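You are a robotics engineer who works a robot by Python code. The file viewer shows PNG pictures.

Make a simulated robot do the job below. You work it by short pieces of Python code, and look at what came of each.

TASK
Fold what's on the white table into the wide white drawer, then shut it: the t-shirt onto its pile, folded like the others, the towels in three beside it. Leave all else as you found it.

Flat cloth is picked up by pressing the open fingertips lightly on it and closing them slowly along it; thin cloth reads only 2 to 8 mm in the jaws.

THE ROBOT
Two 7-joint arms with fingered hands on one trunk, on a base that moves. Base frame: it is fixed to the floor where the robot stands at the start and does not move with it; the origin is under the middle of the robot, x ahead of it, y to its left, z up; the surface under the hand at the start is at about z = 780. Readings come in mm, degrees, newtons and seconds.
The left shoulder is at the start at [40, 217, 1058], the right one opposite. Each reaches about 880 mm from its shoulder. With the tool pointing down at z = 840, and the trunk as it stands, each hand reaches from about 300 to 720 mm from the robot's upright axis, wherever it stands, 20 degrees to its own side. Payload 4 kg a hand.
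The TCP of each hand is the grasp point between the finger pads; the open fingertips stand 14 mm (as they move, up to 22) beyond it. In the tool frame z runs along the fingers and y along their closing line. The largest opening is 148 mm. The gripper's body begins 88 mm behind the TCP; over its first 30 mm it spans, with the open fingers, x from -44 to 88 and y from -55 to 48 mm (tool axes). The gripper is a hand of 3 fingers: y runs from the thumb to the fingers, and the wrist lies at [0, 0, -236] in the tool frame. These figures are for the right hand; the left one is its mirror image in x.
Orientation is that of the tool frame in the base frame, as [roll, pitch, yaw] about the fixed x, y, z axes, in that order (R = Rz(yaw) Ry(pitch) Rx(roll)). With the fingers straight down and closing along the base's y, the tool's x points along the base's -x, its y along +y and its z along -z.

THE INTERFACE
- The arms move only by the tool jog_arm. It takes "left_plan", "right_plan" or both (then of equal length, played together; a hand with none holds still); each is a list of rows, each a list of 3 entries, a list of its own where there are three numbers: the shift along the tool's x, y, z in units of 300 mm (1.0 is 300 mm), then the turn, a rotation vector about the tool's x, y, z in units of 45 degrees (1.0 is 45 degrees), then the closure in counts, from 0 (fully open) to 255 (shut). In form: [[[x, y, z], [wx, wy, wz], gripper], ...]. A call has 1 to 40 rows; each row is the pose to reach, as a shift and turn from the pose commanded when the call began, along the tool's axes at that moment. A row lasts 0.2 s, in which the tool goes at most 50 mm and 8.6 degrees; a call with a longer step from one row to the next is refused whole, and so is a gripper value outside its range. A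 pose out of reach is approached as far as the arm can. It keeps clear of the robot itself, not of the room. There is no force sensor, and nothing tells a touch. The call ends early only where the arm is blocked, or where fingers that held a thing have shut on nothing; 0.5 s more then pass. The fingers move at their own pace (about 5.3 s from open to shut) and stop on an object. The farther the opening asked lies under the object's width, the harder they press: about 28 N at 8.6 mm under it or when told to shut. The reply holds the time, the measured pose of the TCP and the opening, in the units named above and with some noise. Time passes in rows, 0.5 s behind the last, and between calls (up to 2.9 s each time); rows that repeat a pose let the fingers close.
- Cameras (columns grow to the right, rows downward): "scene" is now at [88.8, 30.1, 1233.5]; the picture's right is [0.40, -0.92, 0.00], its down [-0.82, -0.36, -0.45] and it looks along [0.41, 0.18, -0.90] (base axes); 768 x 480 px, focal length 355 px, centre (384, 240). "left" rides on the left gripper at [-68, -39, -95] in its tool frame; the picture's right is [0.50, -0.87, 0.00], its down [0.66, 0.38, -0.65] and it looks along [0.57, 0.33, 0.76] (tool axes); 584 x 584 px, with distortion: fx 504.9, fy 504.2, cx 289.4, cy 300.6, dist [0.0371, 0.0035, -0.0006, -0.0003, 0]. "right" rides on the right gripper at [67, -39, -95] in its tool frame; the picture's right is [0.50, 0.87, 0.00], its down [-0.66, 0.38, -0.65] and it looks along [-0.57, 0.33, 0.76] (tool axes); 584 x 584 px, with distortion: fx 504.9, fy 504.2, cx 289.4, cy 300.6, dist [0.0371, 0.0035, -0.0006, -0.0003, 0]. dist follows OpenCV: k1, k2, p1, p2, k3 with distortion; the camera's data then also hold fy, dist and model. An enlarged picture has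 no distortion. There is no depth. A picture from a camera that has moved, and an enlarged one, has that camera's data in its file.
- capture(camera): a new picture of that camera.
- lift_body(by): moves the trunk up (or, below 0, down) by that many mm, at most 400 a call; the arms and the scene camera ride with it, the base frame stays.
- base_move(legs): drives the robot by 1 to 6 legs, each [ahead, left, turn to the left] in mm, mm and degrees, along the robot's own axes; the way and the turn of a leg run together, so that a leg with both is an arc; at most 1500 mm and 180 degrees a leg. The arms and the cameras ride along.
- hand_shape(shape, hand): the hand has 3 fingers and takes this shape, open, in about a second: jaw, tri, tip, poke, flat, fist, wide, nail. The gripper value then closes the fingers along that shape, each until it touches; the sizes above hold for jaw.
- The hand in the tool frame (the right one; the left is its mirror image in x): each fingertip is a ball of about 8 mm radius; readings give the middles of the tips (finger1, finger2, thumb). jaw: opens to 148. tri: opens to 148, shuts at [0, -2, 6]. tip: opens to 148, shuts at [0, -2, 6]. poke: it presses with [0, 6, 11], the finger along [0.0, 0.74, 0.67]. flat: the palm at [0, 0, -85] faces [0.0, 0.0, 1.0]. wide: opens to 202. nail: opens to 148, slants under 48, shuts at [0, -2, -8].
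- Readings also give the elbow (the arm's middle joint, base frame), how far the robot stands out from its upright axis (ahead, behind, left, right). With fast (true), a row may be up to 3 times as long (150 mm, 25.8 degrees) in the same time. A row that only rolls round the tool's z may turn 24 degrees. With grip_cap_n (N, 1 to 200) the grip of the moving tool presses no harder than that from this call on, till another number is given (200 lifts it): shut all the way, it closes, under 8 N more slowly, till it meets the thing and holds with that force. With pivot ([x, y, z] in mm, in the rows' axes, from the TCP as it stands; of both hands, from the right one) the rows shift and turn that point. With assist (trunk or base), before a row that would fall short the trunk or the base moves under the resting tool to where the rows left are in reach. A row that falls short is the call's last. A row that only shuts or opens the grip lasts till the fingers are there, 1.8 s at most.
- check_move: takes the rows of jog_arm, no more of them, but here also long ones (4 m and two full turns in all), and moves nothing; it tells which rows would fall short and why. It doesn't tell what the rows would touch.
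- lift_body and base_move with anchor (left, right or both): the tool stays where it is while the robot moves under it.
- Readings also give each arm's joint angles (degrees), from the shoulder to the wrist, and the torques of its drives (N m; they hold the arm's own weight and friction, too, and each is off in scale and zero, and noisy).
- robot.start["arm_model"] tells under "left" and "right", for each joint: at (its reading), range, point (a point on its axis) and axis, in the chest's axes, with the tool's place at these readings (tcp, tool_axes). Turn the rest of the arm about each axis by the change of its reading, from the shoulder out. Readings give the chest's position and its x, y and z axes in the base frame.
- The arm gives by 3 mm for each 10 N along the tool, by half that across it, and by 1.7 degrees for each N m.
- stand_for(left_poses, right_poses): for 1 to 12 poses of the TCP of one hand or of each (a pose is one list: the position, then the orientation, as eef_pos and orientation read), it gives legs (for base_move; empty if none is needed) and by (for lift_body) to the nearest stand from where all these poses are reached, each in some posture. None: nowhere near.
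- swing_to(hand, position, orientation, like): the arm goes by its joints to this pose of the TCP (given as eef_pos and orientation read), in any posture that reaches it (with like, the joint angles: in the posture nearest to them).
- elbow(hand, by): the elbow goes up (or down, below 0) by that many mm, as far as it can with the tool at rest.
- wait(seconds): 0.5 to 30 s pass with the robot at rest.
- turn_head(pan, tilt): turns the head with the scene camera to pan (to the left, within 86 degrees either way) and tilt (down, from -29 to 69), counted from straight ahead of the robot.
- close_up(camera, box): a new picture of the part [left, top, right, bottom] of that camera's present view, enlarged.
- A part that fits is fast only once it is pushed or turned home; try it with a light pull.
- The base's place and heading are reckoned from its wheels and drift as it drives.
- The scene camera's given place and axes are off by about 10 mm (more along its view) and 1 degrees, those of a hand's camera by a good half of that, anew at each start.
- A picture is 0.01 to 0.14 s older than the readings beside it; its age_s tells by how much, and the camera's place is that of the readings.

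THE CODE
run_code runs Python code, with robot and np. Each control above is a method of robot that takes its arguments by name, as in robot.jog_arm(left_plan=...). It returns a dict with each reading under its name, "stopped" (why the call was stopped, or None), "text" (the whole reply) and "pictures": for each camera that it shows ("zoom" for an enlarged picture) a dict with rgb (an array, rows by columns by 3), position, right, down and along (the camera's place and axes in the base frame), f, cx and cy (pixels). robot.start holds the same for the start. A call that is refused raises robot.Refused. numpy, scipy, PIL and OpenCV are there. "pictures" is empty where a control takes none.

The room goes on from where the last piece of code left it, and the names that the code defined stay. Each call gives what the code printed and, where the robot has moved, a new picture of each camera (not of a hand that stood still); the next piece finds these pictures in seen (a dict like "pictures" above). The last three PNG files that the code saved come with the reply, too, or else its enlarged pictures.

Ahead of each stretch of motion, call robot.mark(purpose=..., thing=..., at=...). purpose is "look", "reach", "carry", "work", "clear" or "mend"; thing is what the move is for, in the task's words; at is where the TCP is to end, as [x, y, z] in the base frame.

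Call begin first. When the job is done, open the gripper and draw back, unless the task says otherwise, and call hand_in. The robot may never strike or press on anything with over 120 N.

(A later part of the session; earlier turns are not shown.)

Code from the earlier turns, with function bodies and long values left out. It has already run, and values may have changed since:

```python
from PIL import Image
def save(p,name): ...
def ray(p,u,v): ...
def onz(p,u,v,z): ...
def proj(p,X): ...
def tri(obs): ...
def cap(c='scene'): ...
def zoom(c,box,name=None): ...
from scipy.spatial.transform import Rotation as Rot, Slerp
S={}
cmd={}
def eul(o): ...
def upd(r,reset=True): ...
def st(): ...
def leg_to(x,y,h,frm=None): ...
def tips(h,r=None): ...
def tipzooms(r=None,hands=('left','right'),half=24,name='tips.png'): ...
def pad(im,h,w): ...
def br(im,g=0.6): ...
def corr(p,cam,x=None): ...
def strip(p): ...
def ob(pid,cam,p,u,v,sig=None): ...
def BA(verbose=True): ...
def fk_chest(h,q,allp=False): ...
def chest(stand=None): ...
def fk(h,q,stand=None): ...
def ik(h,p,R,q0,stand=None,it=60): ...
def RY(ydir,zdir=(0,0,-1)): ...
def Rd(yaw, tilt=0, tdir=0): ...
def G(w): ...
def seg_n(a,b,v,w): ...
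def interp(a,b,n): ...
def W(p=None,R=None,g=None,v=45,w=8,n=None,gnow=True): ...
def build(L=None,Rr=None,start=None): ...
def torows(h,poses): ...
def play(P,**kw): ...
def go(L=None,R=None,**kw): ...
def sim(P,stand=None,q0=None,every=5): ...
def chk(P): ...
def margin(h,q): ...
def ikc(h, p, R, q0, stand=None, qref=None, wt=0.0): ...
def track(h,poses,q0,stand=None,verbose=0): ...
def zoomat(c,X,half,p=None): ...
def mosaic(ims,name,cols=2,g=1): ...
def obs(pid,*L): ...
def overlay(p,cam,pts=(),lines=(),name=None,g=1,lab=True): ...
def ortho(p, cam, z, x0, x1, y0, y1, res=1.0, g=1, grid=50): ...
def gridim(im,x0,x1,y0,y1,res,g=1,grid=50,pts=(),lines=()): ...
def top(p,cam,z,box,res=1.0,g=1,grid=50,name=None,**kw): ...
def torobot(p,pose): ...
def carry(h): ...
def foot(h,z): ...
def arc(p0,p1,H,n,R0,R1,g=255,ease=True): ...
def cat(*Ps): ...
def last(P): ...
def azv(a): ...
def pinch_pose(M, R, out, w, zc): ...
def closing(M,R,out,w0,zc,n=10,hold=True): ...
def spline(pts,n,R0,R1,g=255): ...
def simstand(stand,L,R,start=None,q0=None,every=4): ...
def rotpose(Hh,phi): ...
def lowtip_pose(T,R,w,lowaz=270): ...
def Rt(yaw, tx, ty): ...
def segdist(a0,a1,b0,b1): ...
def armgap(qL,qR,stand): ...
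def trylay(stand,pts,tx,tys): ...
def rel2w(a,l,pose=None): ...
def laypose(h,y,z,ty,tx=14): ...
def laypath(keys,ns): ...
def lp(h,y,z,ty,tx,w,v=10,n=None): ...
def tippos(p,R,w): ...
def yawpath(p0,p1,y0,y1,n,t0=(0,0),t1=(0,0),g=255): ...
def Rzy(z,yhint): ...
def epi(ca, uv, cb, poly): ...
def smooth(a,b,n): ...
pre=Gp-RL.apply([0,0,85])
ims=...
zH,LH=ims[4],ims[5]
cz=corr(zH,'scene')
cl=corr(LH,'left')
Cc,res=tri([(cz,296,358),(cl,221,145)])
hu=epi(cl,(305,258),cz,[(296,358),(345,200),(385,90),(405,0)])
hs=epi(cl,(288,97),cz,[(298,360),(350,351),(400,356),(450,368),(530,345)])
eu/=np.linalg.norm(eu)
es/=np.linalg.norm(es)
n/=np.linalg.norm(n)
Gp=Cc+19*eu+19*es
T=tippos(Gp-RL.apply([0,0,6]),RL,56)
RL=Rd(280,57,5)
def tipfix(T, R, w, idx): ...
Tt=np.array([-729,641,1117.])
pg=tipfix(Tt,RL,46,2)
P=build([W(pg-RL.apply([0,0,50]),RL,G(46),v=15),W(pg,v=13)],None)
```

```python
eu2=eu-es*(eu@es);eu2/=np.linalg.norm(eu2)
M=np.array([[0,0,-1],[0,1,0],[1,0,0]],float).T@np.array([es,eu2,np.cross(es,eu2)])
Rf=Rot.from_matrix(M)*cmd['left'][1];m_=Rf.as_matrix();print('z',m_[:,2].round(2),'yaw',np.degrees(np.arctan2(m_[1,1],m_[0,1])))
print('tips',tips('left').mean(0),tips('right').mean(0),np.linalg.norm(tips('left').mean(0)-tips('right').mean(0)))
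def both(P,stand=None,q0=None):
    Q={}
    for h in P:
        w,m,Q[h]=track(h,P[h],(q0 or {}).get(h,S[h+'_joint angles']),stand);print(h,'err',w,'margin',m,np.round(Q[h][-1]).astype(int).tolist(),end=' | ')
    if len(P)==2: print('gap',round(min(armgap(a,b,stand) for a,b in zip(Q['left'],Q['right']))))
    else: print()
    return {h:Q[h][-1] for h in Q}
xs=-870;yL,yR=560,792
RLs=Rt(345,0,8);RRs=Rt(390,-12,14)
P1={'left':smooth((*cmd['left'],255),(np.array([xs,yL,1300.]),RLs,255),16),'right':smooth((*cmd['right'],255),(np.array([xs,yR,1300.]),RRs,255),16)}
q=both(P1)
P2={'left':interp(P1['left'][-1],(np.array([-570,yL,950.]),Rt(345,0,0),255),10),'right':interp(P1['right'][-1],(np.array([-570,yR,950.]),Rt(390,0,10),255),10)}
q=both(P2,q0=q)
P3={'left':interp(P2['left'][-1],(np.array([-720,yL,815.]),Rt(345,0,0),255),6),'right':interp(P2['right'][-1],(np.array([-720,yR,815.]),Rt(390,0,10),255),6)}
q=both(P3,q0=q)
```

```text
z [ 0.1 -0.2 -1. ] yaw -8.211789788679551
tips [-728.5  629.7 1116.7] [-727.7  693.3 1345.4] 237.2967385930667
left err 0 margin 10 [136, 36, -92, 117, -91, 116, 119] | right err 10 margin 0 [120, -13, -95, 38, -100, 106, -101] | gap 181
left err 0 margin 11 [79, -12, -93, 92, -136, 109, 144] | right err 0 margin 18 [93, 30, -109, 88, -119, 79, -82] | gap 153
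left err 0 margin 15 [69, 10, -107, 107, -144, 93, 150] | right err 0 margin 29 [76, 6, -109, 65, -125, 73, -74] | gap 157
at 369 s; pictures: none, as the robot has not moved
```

```python
xs=-880;yL,yR=565,795
RLs=Rt(345,0,5);RRs=Rt(385,-12,12)
robot.mark(purpose='work',thing='beige towel',at=[xs,yR,1310])
P1={'left':smooth((*cmd['left'],255),(np.array([xs,yL,1310.]),RLs,255),18),'right':smooth((*cmd['right'],255),(np.array([xs,yR,1310.]),RRs,255),18)}
def span(P): return [round(np.linalg.norm(a[0]+a[1].apply([0,0,6])-b[0]-b[1].apply([0,0,6]))) for a,b in zip(P['left'],P['right'])]
print(span(P1))
r=chk(P1)
if 'every row' in r['text']:
    play(P1,grip_cap_n=20);robot.wait(seconds=1.5)
```

```text
[233, 227, 221, 213, 206, 199, 193, 189, 187, 187, 190, 195, 202, 209, 216, 222, 227, 231]
every row is in reach
left fingertips at the last pose, as now bent (base frame): [[-877.0, 558.0, 1301.0], [-874.0, 572.0, 1303.0], [-889.0, 570.0, 1302.0]]
right fingertips at the last pose, as now bent (base frame): [[-877.0, 798.0, 1312.0], [-872.0, 784.0, 1306.0], [-884.0, 790.0, 1312.0]]
left: at [-881.7  566.9 1308.8] err [-1.7  1.9 -1.2] 1.9deg width 0.0 q [154.0, 32.0, -117.0, 113.0, -73.0, 100.0, 108.0]
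right: at [-877.8  791.5 1316.9] err [ 2.2 -3.5  6.9] 2.0deg width 0.0 q [120.0, -15.0, -86.0, 32.0, -111.0, 114.0, -100.0]
at 376 s; pictures: scene, right, left
```

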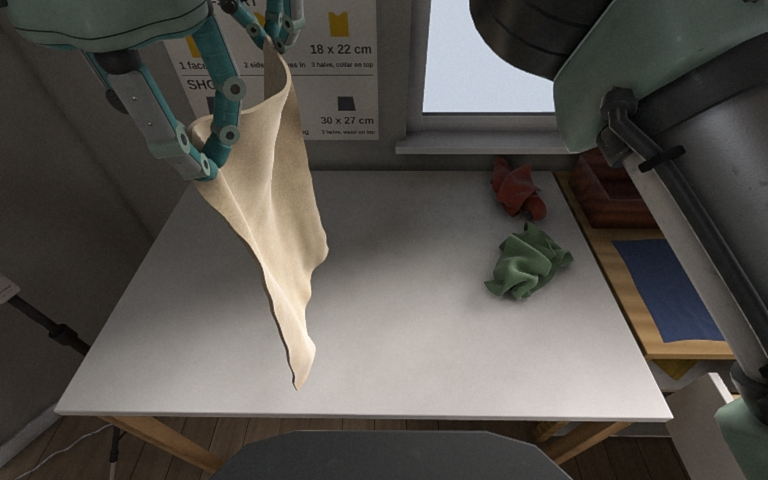

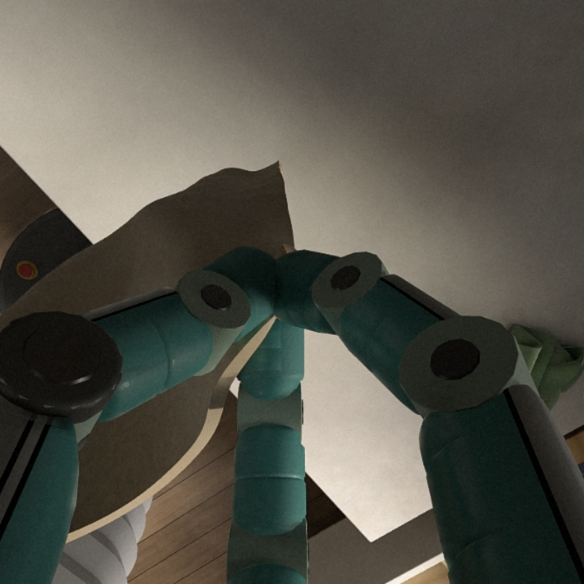

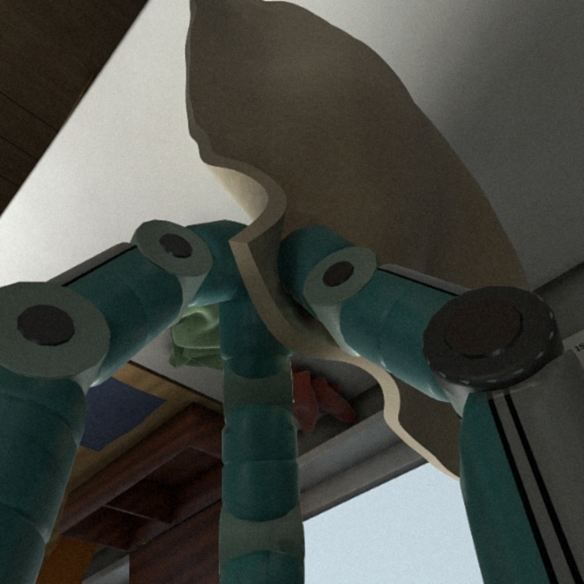

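```python
scH=cap('scene');RH=cap('right');LH=cap('left');zH=zoom('scene',[170,220,458,400]);zT=zoom('scene',[140,20,428,200]);zR=zoom('right',[100,120,340,360])
mosaic([zH,zT,zR,LH],'m.png',g=0.7)
cs=corr(scH,'scene');cr=corr(RH,'right')
o,d=ray(cs,297,389)
for z in [800,820,840,860,880]: print((o+d*(z-o[2])/d[2]).round())
print(epi(cr,(279,161),cs,[(300,200),(326,245),(327,257),(312,275),(310,300)]))
```

```text
cell 768 584
[-905.  566.  800.]
[-900.  559.  820.]
[-895.  552.  840.]
[-890.  545.  860.]
[-885.  538.  880.]
(array([-860.9,  796. ,  928.5]), np.float64(0.03392828357693639))
at 379 s; pictures: m.png
```

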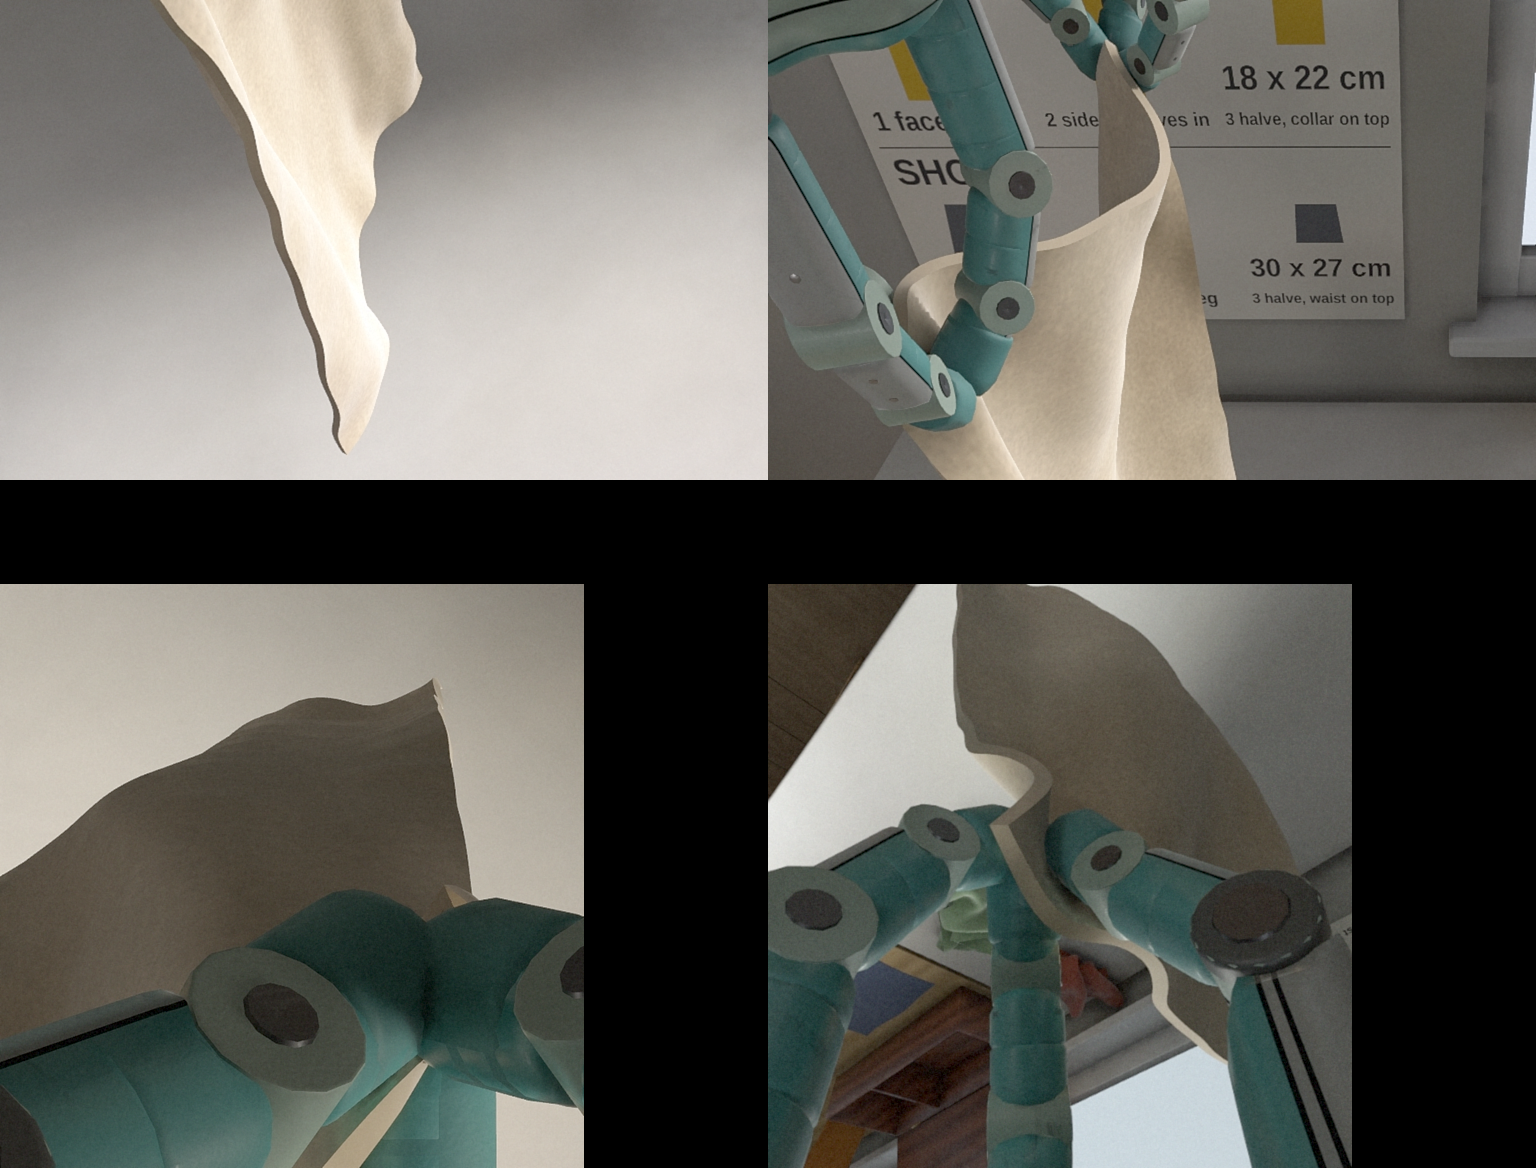

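```python
upd(dict(S))
from scipy.interpolate import CubicSpline, PchipInterpolator
def tippath(h,pts,Rs,n,g=255,ease=0.5):
    # spline of the fingertips' middle from the commanded pose through pts; Rs: list of (fraction,R)
    p0,R0=cmd[h] if isinstance(h,str) else h[:2]
    pts=np.vstack([p0+R0.apply([0,0,6]),np.array(pts,float)]);s=np.r_[0,np.cumsum(np.linalg.norm(np.diff(pts,axis=0),axis=1))];s/=s[-1]
    cs=CubicSpline(s,pts,bc_type='natural');sl=Slerp([0]+[a for a,b in Rs],Rot.concatenate([R0]+[b for a,b in Rs]));out=[]
    for k in range(1,n+1):
        t=k/n;e=min(1,(1-ease)*t+ease*(1-np.cos(np.pi*t))/2);R=sl(e);out.append((cs(e)-R.apply([0,0,6]),R,g))
    return out
x0=-865
prof=[(-12,450),(0,384),(35,352),(90,305),(150,250),(205,190),(235,138)]
yl=[568,570,572,572,572,572,572];yr=[803,811,814,815,815,815,815]
P={'left':tippath('left',[(x0+a,y,780+b) for (a,b),y in zip(prof,yl)],[(0.3,Rt(325,0,5)),(1,Rt(325,10,0))],26),
   'right':tippath('right',[(x0+a,y,780+b+5) for (a,b),y in zip(prof,yr)],[(0.3,Rt(368,-10,14)),(1,Rt(368,0,10))],26)}
print(span(P));both(P);r=chk(P)
if 'every row' in r['text']:
    robot.mark(purpose='work',thing='beige towel',at=[x0+235,815,925]);play(P)
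    sc=cap('scene');top(sc,'scene',783,(-1000,-480,480,950),0.7,name='top.png')
```

```text
[227, 228, 230, 232, 234, 236, 238, 240, 241, 242, 242, 242, 243, 243, 243, 243, 243, 243, 243, 243, 243, 243, 243, 243, 243, 243]
left err 0 margin 15 [83, 3, -102, 107, -128, 84, 137] | right err 0 margin 8 [84, 21, -99, 78, -127, 87, -64] | gap 172
every row is in reach
left fingertips at the last pose, as now bent (base frame): [[-631.0, 560.0, 916.0], [-625.0, 568.0, 921.0], [-637.0, 575.0, 916.0]]
right fingertips at the last pose, as now bent (base frame): [[-628.0, 818.0, 923.0], [-625.0, 804.0, 919.0], [-636.0, 813.0, 921.0]]
left: at [-630.8  571.7  923.5] err [ 0.2 -0.3 -0.4] 0.4deg width 0.0 q [101.0, -4.0, -122.0, 108.0, -107.0, 55.0, 152.0]
right: at [-627.7  811.4  927.2] err [ 2.3 -2.6 -1.7] 0.4deg width 0.0 q [83.0, 22.0, -96.0, 80.0, -130.0, 89.0, -64.0]
at 388 s; pictures: scene, right, left, top.png
```

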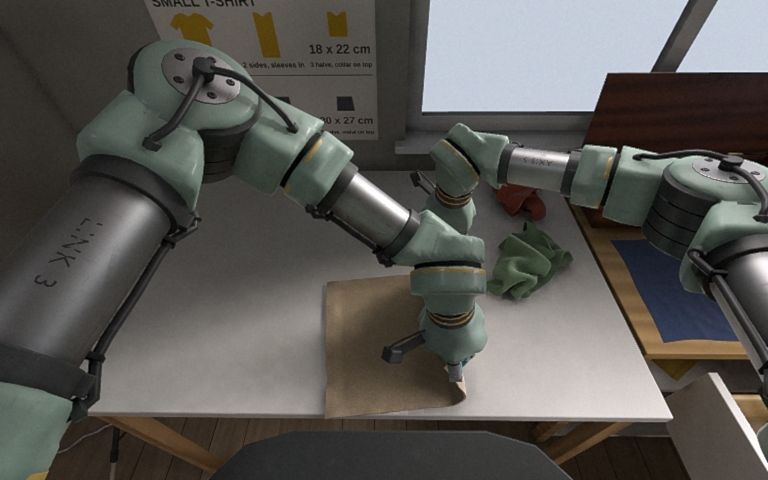

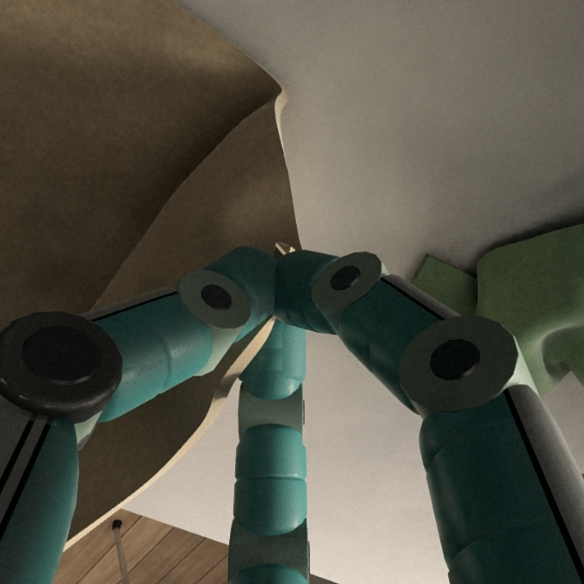

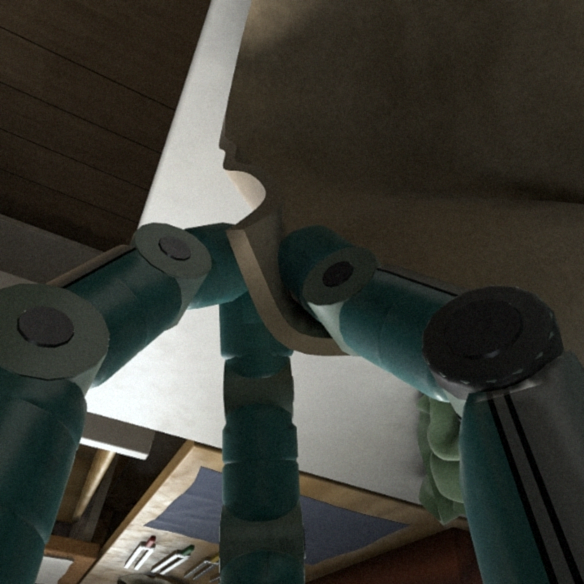

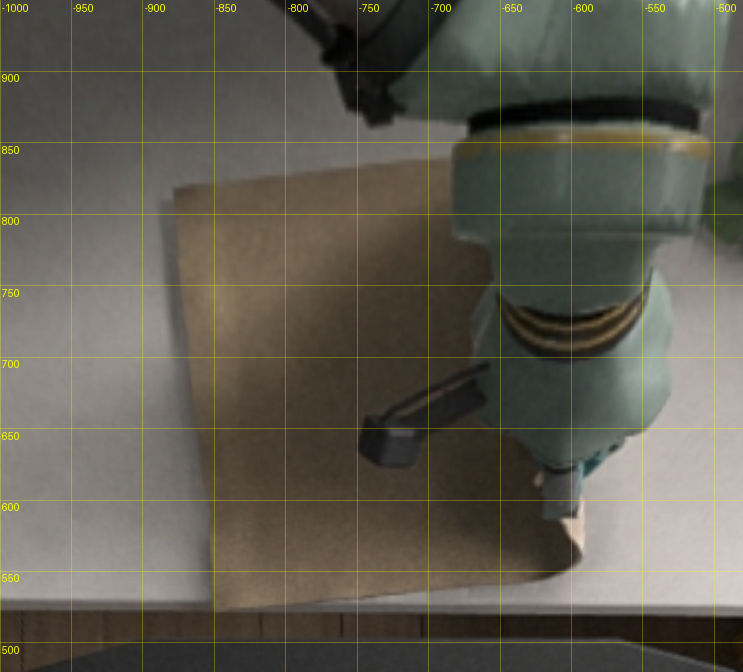

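```python
upd(dict(S))
TL=np.array([-682,557,803.]);TR=np.array([-714,803,801.])
P={'left':tippath('left',[[-634,564,868],[-658,560,826],TL],[(1,Rt(325,20,0))],11),
   'right':tippath('right',[[-645,811,868],[-680,806,824],TR],[(1,Rt(368,0,8))],11)}
print(span(P));both(P);r=chk(P)
if 'every row' in r['text']:
    robot.mark(purpose='work',thing='beige towel',at=TR.tolist());play(P)
    robot.mark(purpose='clear',thing='beige towel',at=(TR+[-60,0,90]).tolist())
    P=build([W(g=G(52),n=7),W(cmd['left'][0]+[-12,0,25],v=8),W(cmd['left'][0]+[-60,0,90],Rt(315,10,0),v=25)],[W(g=G(52),n=7),W(cmd['right'][0]+[-12,0,25],v=8),W(cmd['right'][0]+[-50,-10,90],Rt(358,-5,10),v=25)])
    play(P,grip_cap_n=200)
    sc=cap('scene');top(sc,'scene',786,(-1000,-480,480,950),0.7,name='top.png')
```

```text
[242, 243, 245, 247, 247, 247, 247, 247, 247, 248, 248]
left err 0 margin 22 [69, 17, -110, 110, -142, 64, 141] | right err 0 margin 28 [72, 5, -100, 58, -129, 78, -61] | gap 187
every row is in reach
left fingertips at the last pose, as now bent (base frame): [[-681.0, 545.0, 801.0], [-677.0, 553.0, 807.0], [-688.0, 561.0, 800.0]]
right fingertips at the last pose, as now bent (base frame): [[-714.0, 809.0, 802.0], [-710.0, 795.0, 799.0], [-722.0, 804.0, 801.0]]
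left: at [-685.8  557.1  808.9] err [-1.7  0.1  0.3] 0.3deg width 0.0 q [75.0, 14.0, -118.0, 111.0, -139.0, 57.0, 150.0]
right: at [-715.2  802.6  807.3] err [-1.2  0.4  0.4] 0.3deg width 0.0 q [71.0, 6.0, -98.0, 60.0, -133.0, 80.0, -61.0]
left: at [-746.   556.8  898.4] err [-1.9 -0.2 -0.2] 0.4deg width 54.0 q [92.0, 17.0, -119.0, 124.0, -128.0, 65.0, 139.0]
right: at [-767.   793.4  897.2] err [-3.   1.2  0.3] 0.4deg width 54.0 q [78.0, 6.0, -94.0, 72.0, -134.0, 87.0, -45.0]
at 400 s; pictures: scene, right, left, top.png
```

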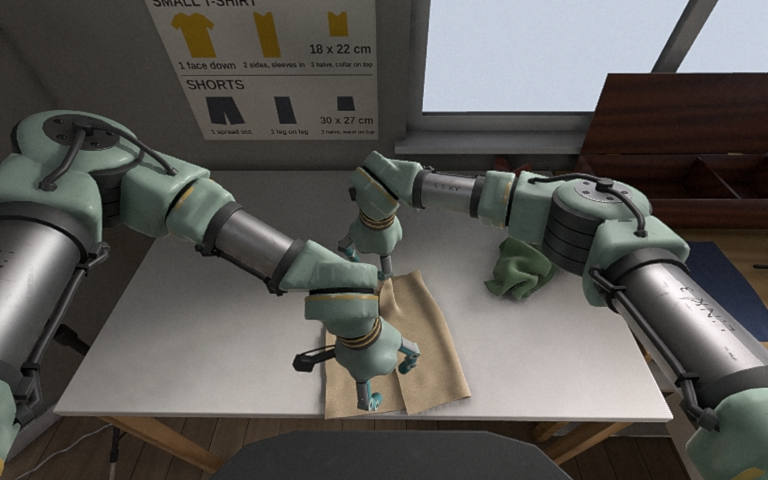

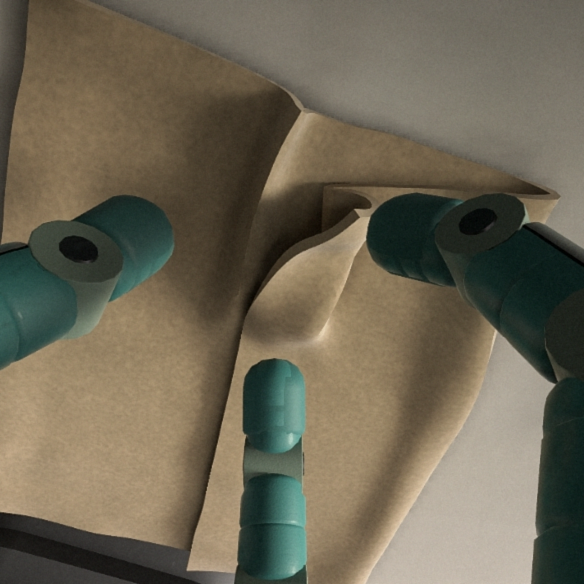

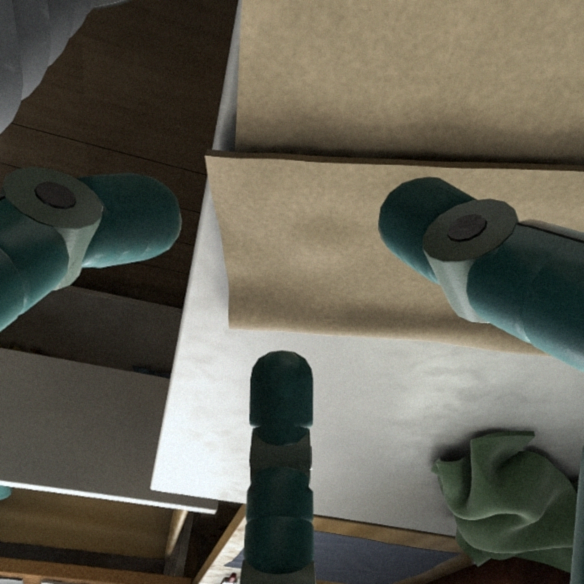

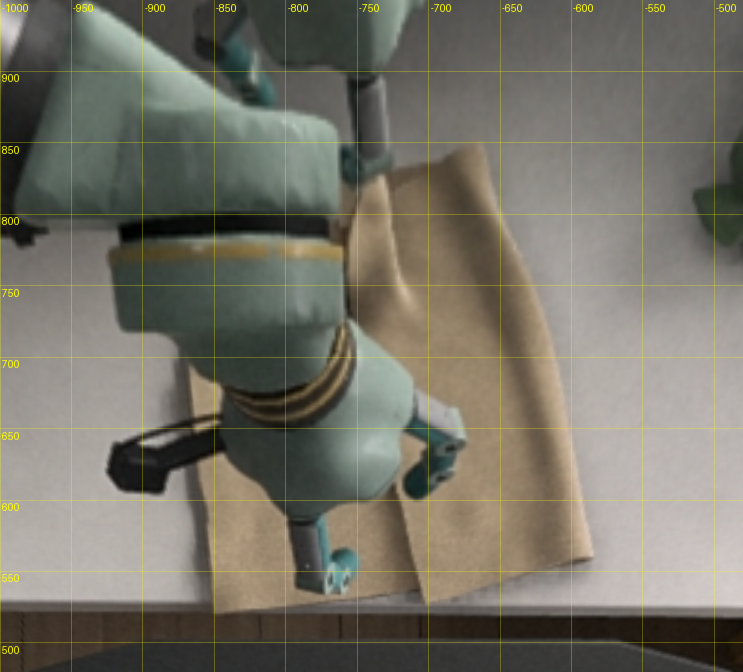

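```python
R1=cap('right');sc=cap('scene');zS=zoom('scene',[340,255,468,335]);zR=zoom('right',[200,80,500,380])
t1=top(R1,'right',785,(-920,-560,620,900),0.5,grid=25)
mosaic([zS,zR,t1,R1],'m.png',g=0.8)
```

```text
cell 768 584
at 400 s; pictures: m.png
```

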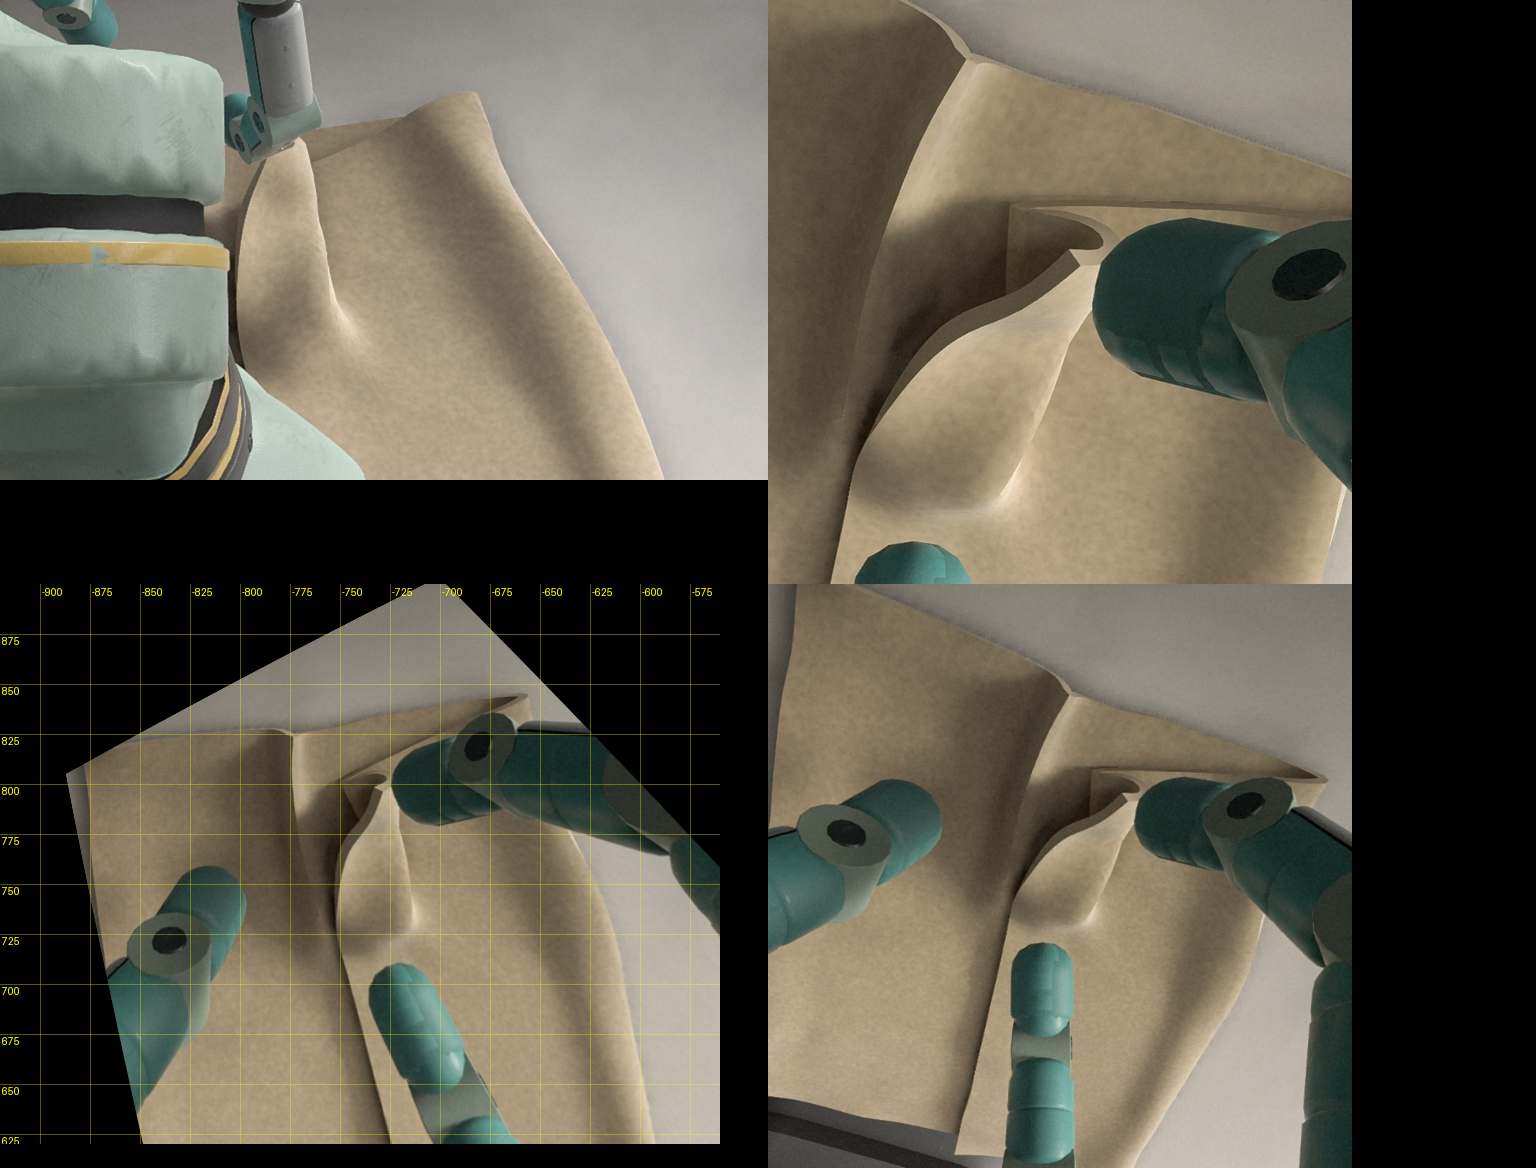

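```python
import json,glob
fs=sorted(glob.glob('pics/*_right.json'))[-6:]
def loadp(f):
    j=json.load(open(f));j['rgb']=np.array(Image.open(f.replace('.json','.png')).convert('RGB'));return j
for f in fs:
    j=json.load(open(f));print(f,{k:(np.round(v,1).tolist() if k=='position' else v) for k,v in j.items() if k in('position','time','t')})
print(j.keys())
```

```text
pics/405_right.json {'position': [-793.9, 646.7, 1447.3]}
pics/409_right.json {'position': [-918.6, 812.7, 1431.8]}
pics/411_right.json {'position': [-918.6, 812.7, 1431.8]}
pics/419_right.json {'position': [-676.6, 856.0, 1031.8]}
pics/424_right.json {'position': [-795.9, 844.5, 1006.0]}
pics/425_right.json {'position': [-795.9, 844.5, 1006.0]}
dict_keys(['position', 'right', 'down', 'along', 'f', 'cx', 'cy', 'fy', 'dist', 'model', 'age_s'])
at 400 s; pictures: none, as the robot has not moved
```

```python
pj=loadp('pics/419_right.json')
for k in ['position','right','down','along']: pj[k]=np.array(pj[k])
t0=top(pj,'right',785,(-920,-560,620,900),0.5,grid=25,g=0.6)
cS=corr(zS,'scene');cR=corr(zR,'right')
print('corner',epi(cR,(307,255),cS,[(240,240),(255,180),(275,150),(300,138),(315,200)]))
print('loop',epi(cR,(352,235),cS,[(300,138),(312,160),(318,220),(335,300)]))
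print('ridge end',tri([(cR,238,495),(cS,338,305)]))
print('fold',tri([(corr(R1,'right'),559,197),(cS,474,93)]))
Image.fromarray(t0).save('a.png')
```

```text
corner (array([-738.5,  804.5,  811.1]), np.float64(0.2486506677955233))
loop (array([-728.8,  809.7,  798.9]), np.float64(0.13153170879990678))
ridge end (array([-718.5,  742. ,  800.8]), [0.3, 0.3])
fold (array([-662.3,  844.2,  792.4]), [1.1, 1.1])
at 400 s; pictures: a.png
```

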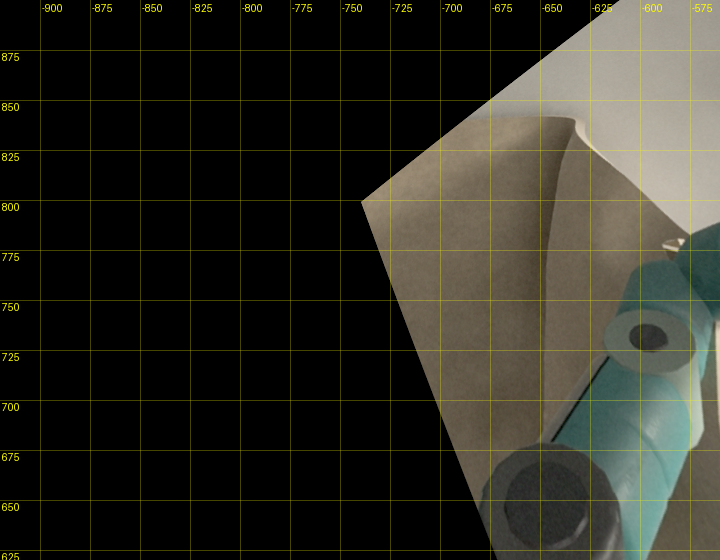

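```python
tL=top(cap('left'),'left',783,(-920,-560,480,760),0.5,grid=25,g=0.7);Image.fromarray(tL).save('a.png')
D=np.array([-849,522.]);B=np.array([-878,818.])
ML=D+43*azv(50.5)[:2];MR=B+43*azv(-39.5)[:2]
RLp=Rd(290.5);RRp=Rd(320.5)
def layplan(x0,Lg,yL,yR,start,RL,RR,nup=20,nlay=26,xs=None):
    prof=[(15,Lg+2),(70,Lg-38),(150,Lg-108),(230,Lg-184),(300,Lg-255)]
    P={}
    for h,y,Rs in(('left',yL,RL),('right',yR,RR)):
        P[h]=tippath(start[h],[(x0+a,y,780+b) for a,b in prof],Rs,nlay)
    return P
for stand in [(-736.5,218,90,1170),(-790,218,90,1200),(-790,230,90,1230)]:
    print(stand)
    s0={'left':(pinch_pose(ML,RLp,230.5,50,788),RLp,255),'right':(pinch_pose(MR,RRp,140.5,50,788),RRp,255)}
    q=both({h:[s0[h]] for h in s0},stand)
    up={'left':tippath(s0['left'],[(-800,560,900),(-790,570,1050),(-870,575,1200)],[(1,Rt(290,0,5))],14),'right':tippath(s0['right'],[(-825,795,900),(-805,805,1050),(-870,812,1200)],[(1,Rt(320,-10,18))],14)}
    q=both(up,stand,q)
    lay=layplan(-880,370,575,812,last(up),[(1,Rt(290,15,0))],[(1,Rt(320,0,8))]);q=both(lay,stand,q)
```

```text
(-736.5, 218, 90, 1170)
left err 0 margin 15 [89, 24, -121, 129, -134, 79, 108] | right err 88 margin 0 [76, -23, -97, 16, -120, 93, -37] | gap 143
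left err 0 margin 14 [135, 35, -93, 114, -91, 116, 61] | right err 0 margin 0 [116, -12, -85, 40, -117, 110, -31] | gap 136
left err 0 margin 22 [90, -1, -98, 105, -120, 81, 104] | right err 0 margin 11 [89, 28, -96, 83, -125, 95, -23] | gap 167
(-790, 218, 90, 1200)
left err 0 margin 23 [85, 14, -121, 121, -134, 77, 112] | right err 0 margin 10 [73, -13, -91, 30, -129, 92, -33] | gap 152
left err 0 margin 21 [129, 27, -90, 115, -92, 111, 72] | right err 0 margin 14 [111, 0, -82, 60, -122, 109, -23] | gap 165
left err 0 margin 14 [82, -9, -95, 94, -127, 86, 99] | right err 0 margin 23 [85, 34, -94, 83, -127, 93, -28] | gap 176
(-790, 230, 90, 1230)
left err 0 margin 24 [81, 13, -123, 120, -139, 77, 114] | right err 0 margin 10 [70, -13, -92, 32, -129, 89, -30] | gap 160
left err 0 margin 20 [126, 28, -89, 121, -93, 108, 78] | right err 0 margin 15 [108, 2, -83, 68, -122, 107, -16] | gap 171
left err 0 margin 13 [79, -10, -98, 94, -130, 84, 102] | right err 0 margin 25 [83, 35, -96, 85, -128, 89, -24] | gap 181
at 400 s; pictures: a.png
```

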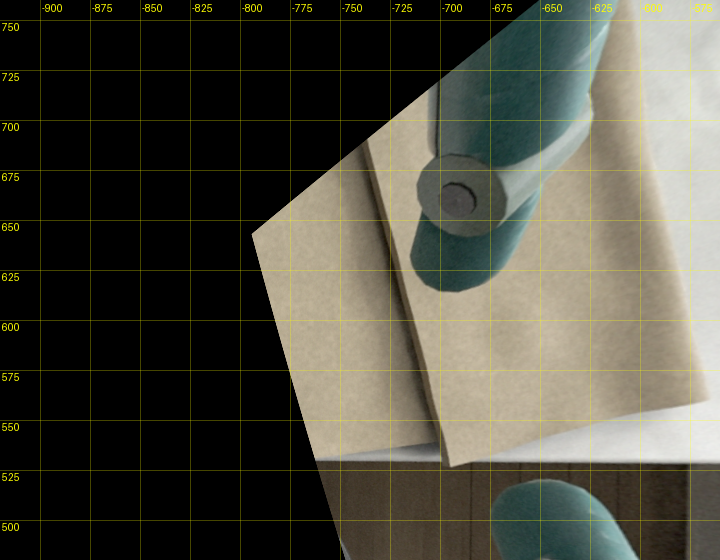

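```python
robot.mark(purpose='mend',thing='beige towel',at=[-850,795,795])
upd(robot.base_move(legs=[leg_to(-800,235,90)]));upd(robot.lift_body(by=-35))
pl=pinch_pose(ML,RLp,230.5,50,788);pr=pinch_pose(MR,RRp,140.5,50,788)
go([W(pl+[0,0,55],RLp,G(50),v=20)],[W(pr+[0,0,55],RRp,G(50),v=20)])
L1=cap('left');R1=cap('right')
mosaic([top(L1,'left',783,(-920,-720,470,670),0.4,grid=25,g=0.7),top(R1,'right',783,(-950,-750,700,900),0.4,grid=25,g=0.7)],'m.png');print(S['robot x, y, heading'])
```

```text
left: at [-832.6  542.3  848.7] err [-0.3  0.  -0.3] 0.1deg width 48.8 q [96.0, 8.0, -127.0, 126.0, -127.0, 68.0, 124.0]
right: at [-858.3  801.   848.4] err [-0.6 -0.3 -0.6] 0.2deg width 49.6 q [76.0, -5.0, -91.0, 50.0, -131.0, 97.0, -24.0]
cell 500 500
[-799.2, 228.4, 89.8]
at 404 s; pictures: scene, right, left, m.png
```

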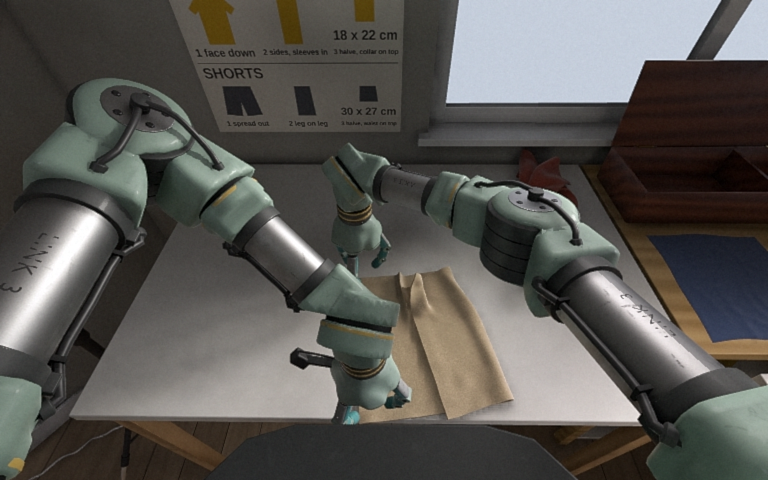

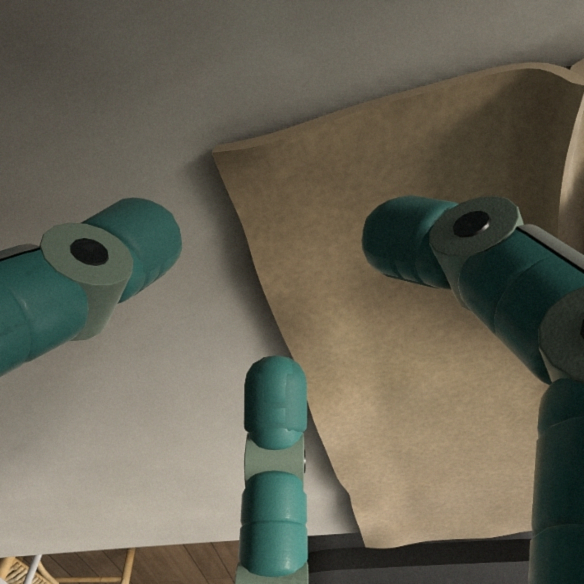

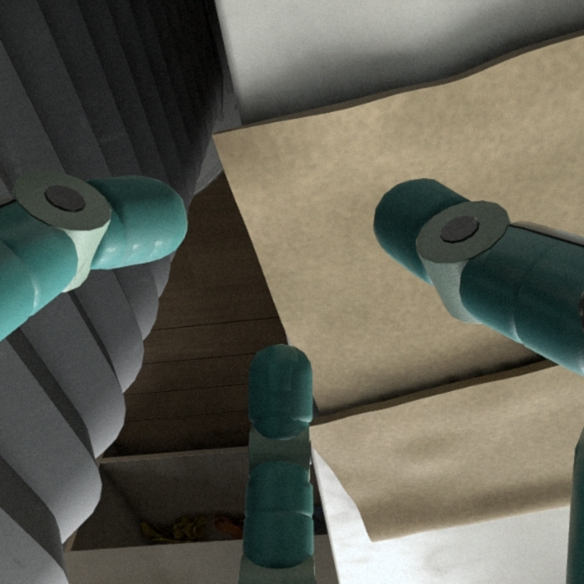

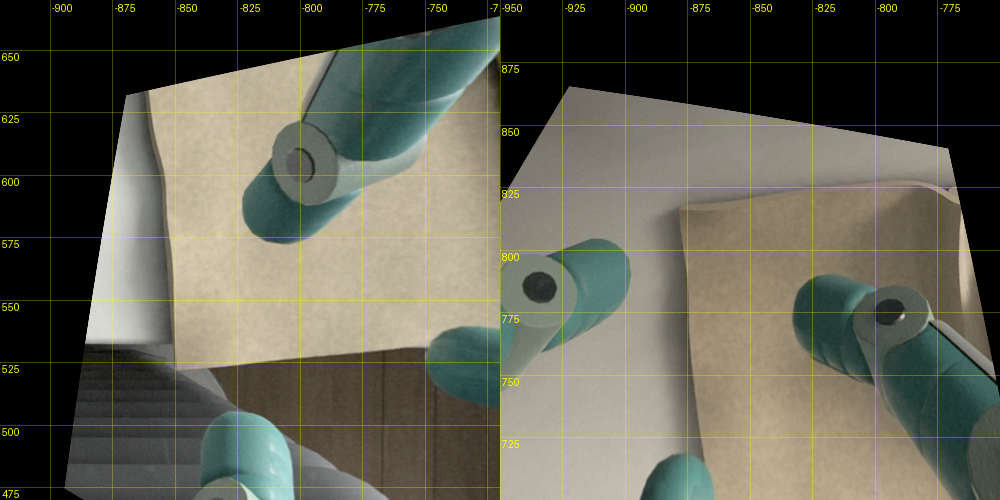

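```python
ML=np.array([-823,559.]);MR=np.array([-846,790.]);RLp=Rd(280)
pl=pinch_pose(ML,RLp,220,50,788.5);pr=pinch_pose(MR,RRp,140.5,50,788.5)
robot.mark(purpose='mend',thing='beige towel',at=pr.round().tolist())
P=build([W(pl+[0,0,12],RLp,v=16),W(pl,v=6)],[W(pr+[0,0,12],RRp,v=16),W(pr,v=6)])
P=cat(P,{'left':closing(ML,RLp,220,50,788.5,10),'right':closing(MR,RRp,140.5,50,788.5,10)})
P={h:v+[v[-1]] for h,v in P.items()}
play(P,grip_cap_n=14)
go([W(cmd['left'][0]+[8,2,45],v=12)],[W(cmd['right'][0]+[8,2,45],v=12)])
```

```text
left: at [-826.6  556.1  795.1] err [-0.3 -0.2  0.6] 0.2deg width 17.4 q [91.0, 5.0, -132.0, 118.0, -129.0, 62.0, 114.0]
right: at [-850.1  793.5  795.7] err [-0.8  0.8  1.2] 0.3deg width 15.5 q [71.0, -5.0, -92.0, 48.0, -132.0, 92.0, -23.0]
left: at [-817.9  558.5  839.4] err [ 0.4  0.2 -0.1] 0.2deg width 13.3 q [97.0, 5.0, -129.0, 121.0, -123.0, 63.0, 112.0]
right: at [-841.2  794.7  839. ] err [ 0.1 -0.  -0.5] 0.3deg width 14.4 q [76.0, -1.0, -92.0, 56.0, -130.0, 96.0, -21.0]
at 409 s; pictures: scene, right, left
```

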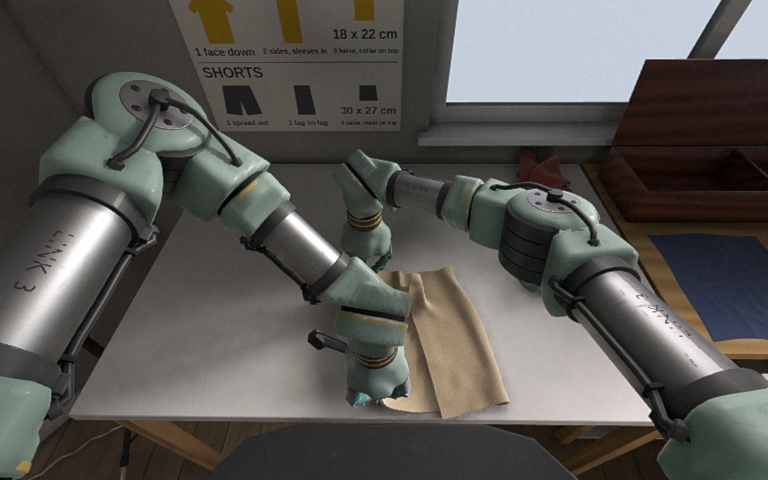

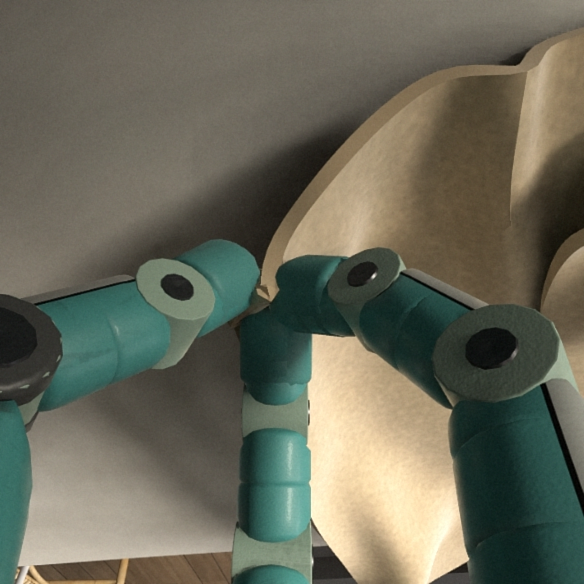

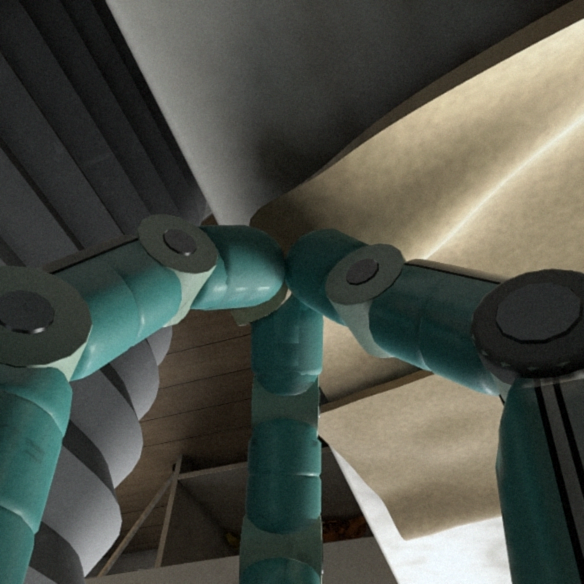

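```python
yL,yR=585,821
up={'left':tippath('left',[(-795,565,920),(-800,578,1070),(-885,yL,1205)],[(1,Rt(278,0,5))],18),'right':tippath('right',[(-812,801,920),(-806,814,1070),(-885,yR,1205)],[(1,Rt(315,-8,16))],18)}
print(span(up));both(up);r=chk(up)
if 'every row' in r['text']:
    robot.mark(purpose='mend',thing='beige towel',at=[-885,yR,1210]);play(up,grip_cap_n=16)
```

```text
[237, 237, 237, 237, 236, 236, 236, 236, 236, 236, 236, 236, 236, 236, 236, 236, 236, 236]
left err 0 margin 21 [128, 28, -91, 118, -92, 109, 62] | right err 0 margin 20 [111, -3, -83, 58, -122, 111, -19] | gap 176
every row is in reach
left fingertips at the last pose, as now bent (base frame): [[-892.0, 580.0, 1207.0], [-876.0, 583.0, 1207.0], [-886.0, 594.0, 1208.0]]
right fingertips at the last pose, as now bent (base frame): [[-877.0, 821.0, 1208.0], [-885.0, 814.0, 1207.0], [-893.0, 829.0, 1210.0]]
left: at [-885.5  583.9 1210.2] err [-0.5 -0.6 -0.8] 0.3deg width 12.2 q [140.0, 27.0, -105.0, 118.0, -80.0, 95.0, 62.0]
right: at [-884.8  819.4 1210.3] err [-0.6  0.  -0.4] 0.1deg width 13.3 q [110.0, -2.0, -81.0, 60.0, -125.0, 113.0, -19.0]
at 414 s; pictures: scene, right, left
```

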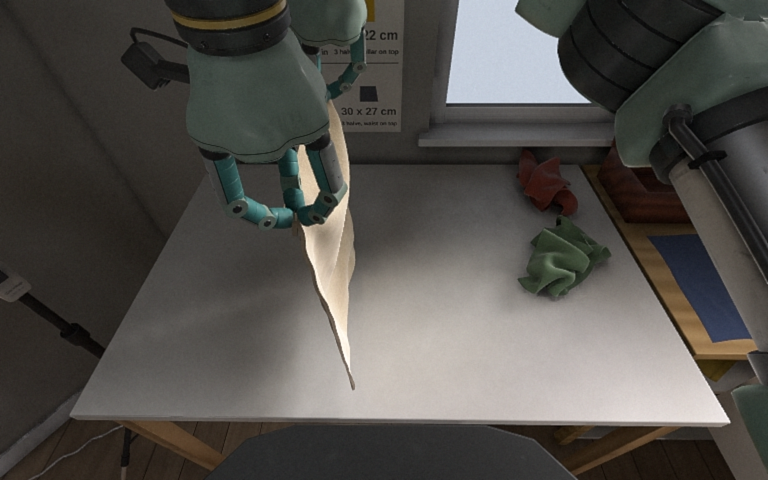

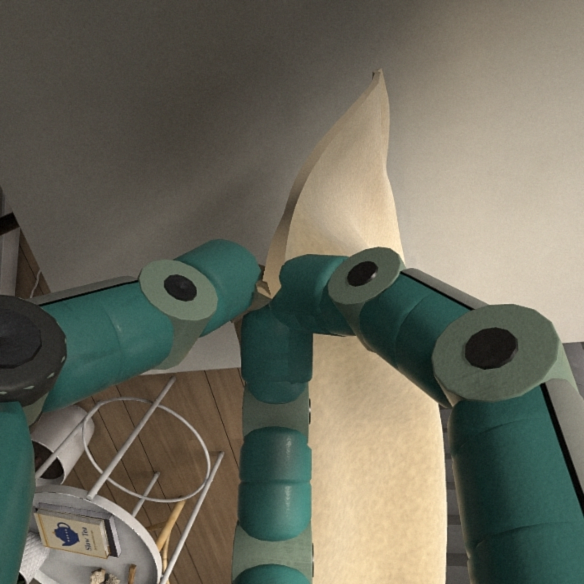

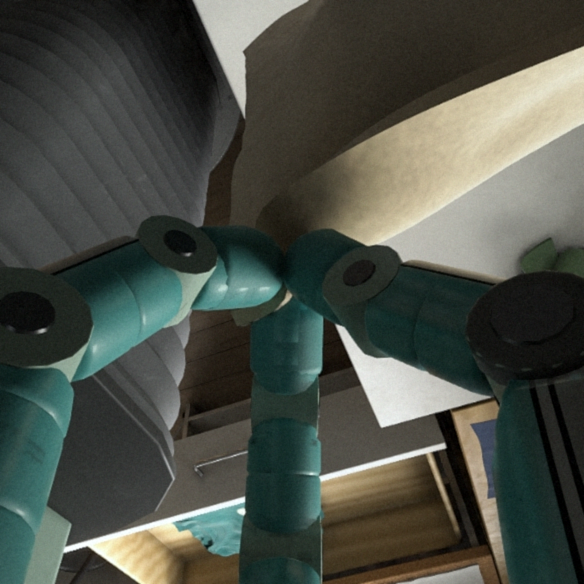

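```python
sc=cap('scene');L1=cap('left');R1=cap('right');zS=zoom('scene',[210,220,498,400]);zT=zoom('scene',[200,80,456,240])
mosaic([zS,zT,L1,R1],'m.png',g=0.8)
cs=corr(sc,'scene');print(tri([(cs,352,388),(corr(L1,'left'),246,50)]));print(epi(corr(R1,'right'),(379,70),cs,[(350,200),(355,260),(350,300)]))
```

```text
cell 768 584
(array([-860.5,  564.4,  829. ]), [2.2, 2.2])
(array([-878.8,  851.6,  785.1]), np.float64(0.027737057410866652))
at 416 s; pictures: m.png
```

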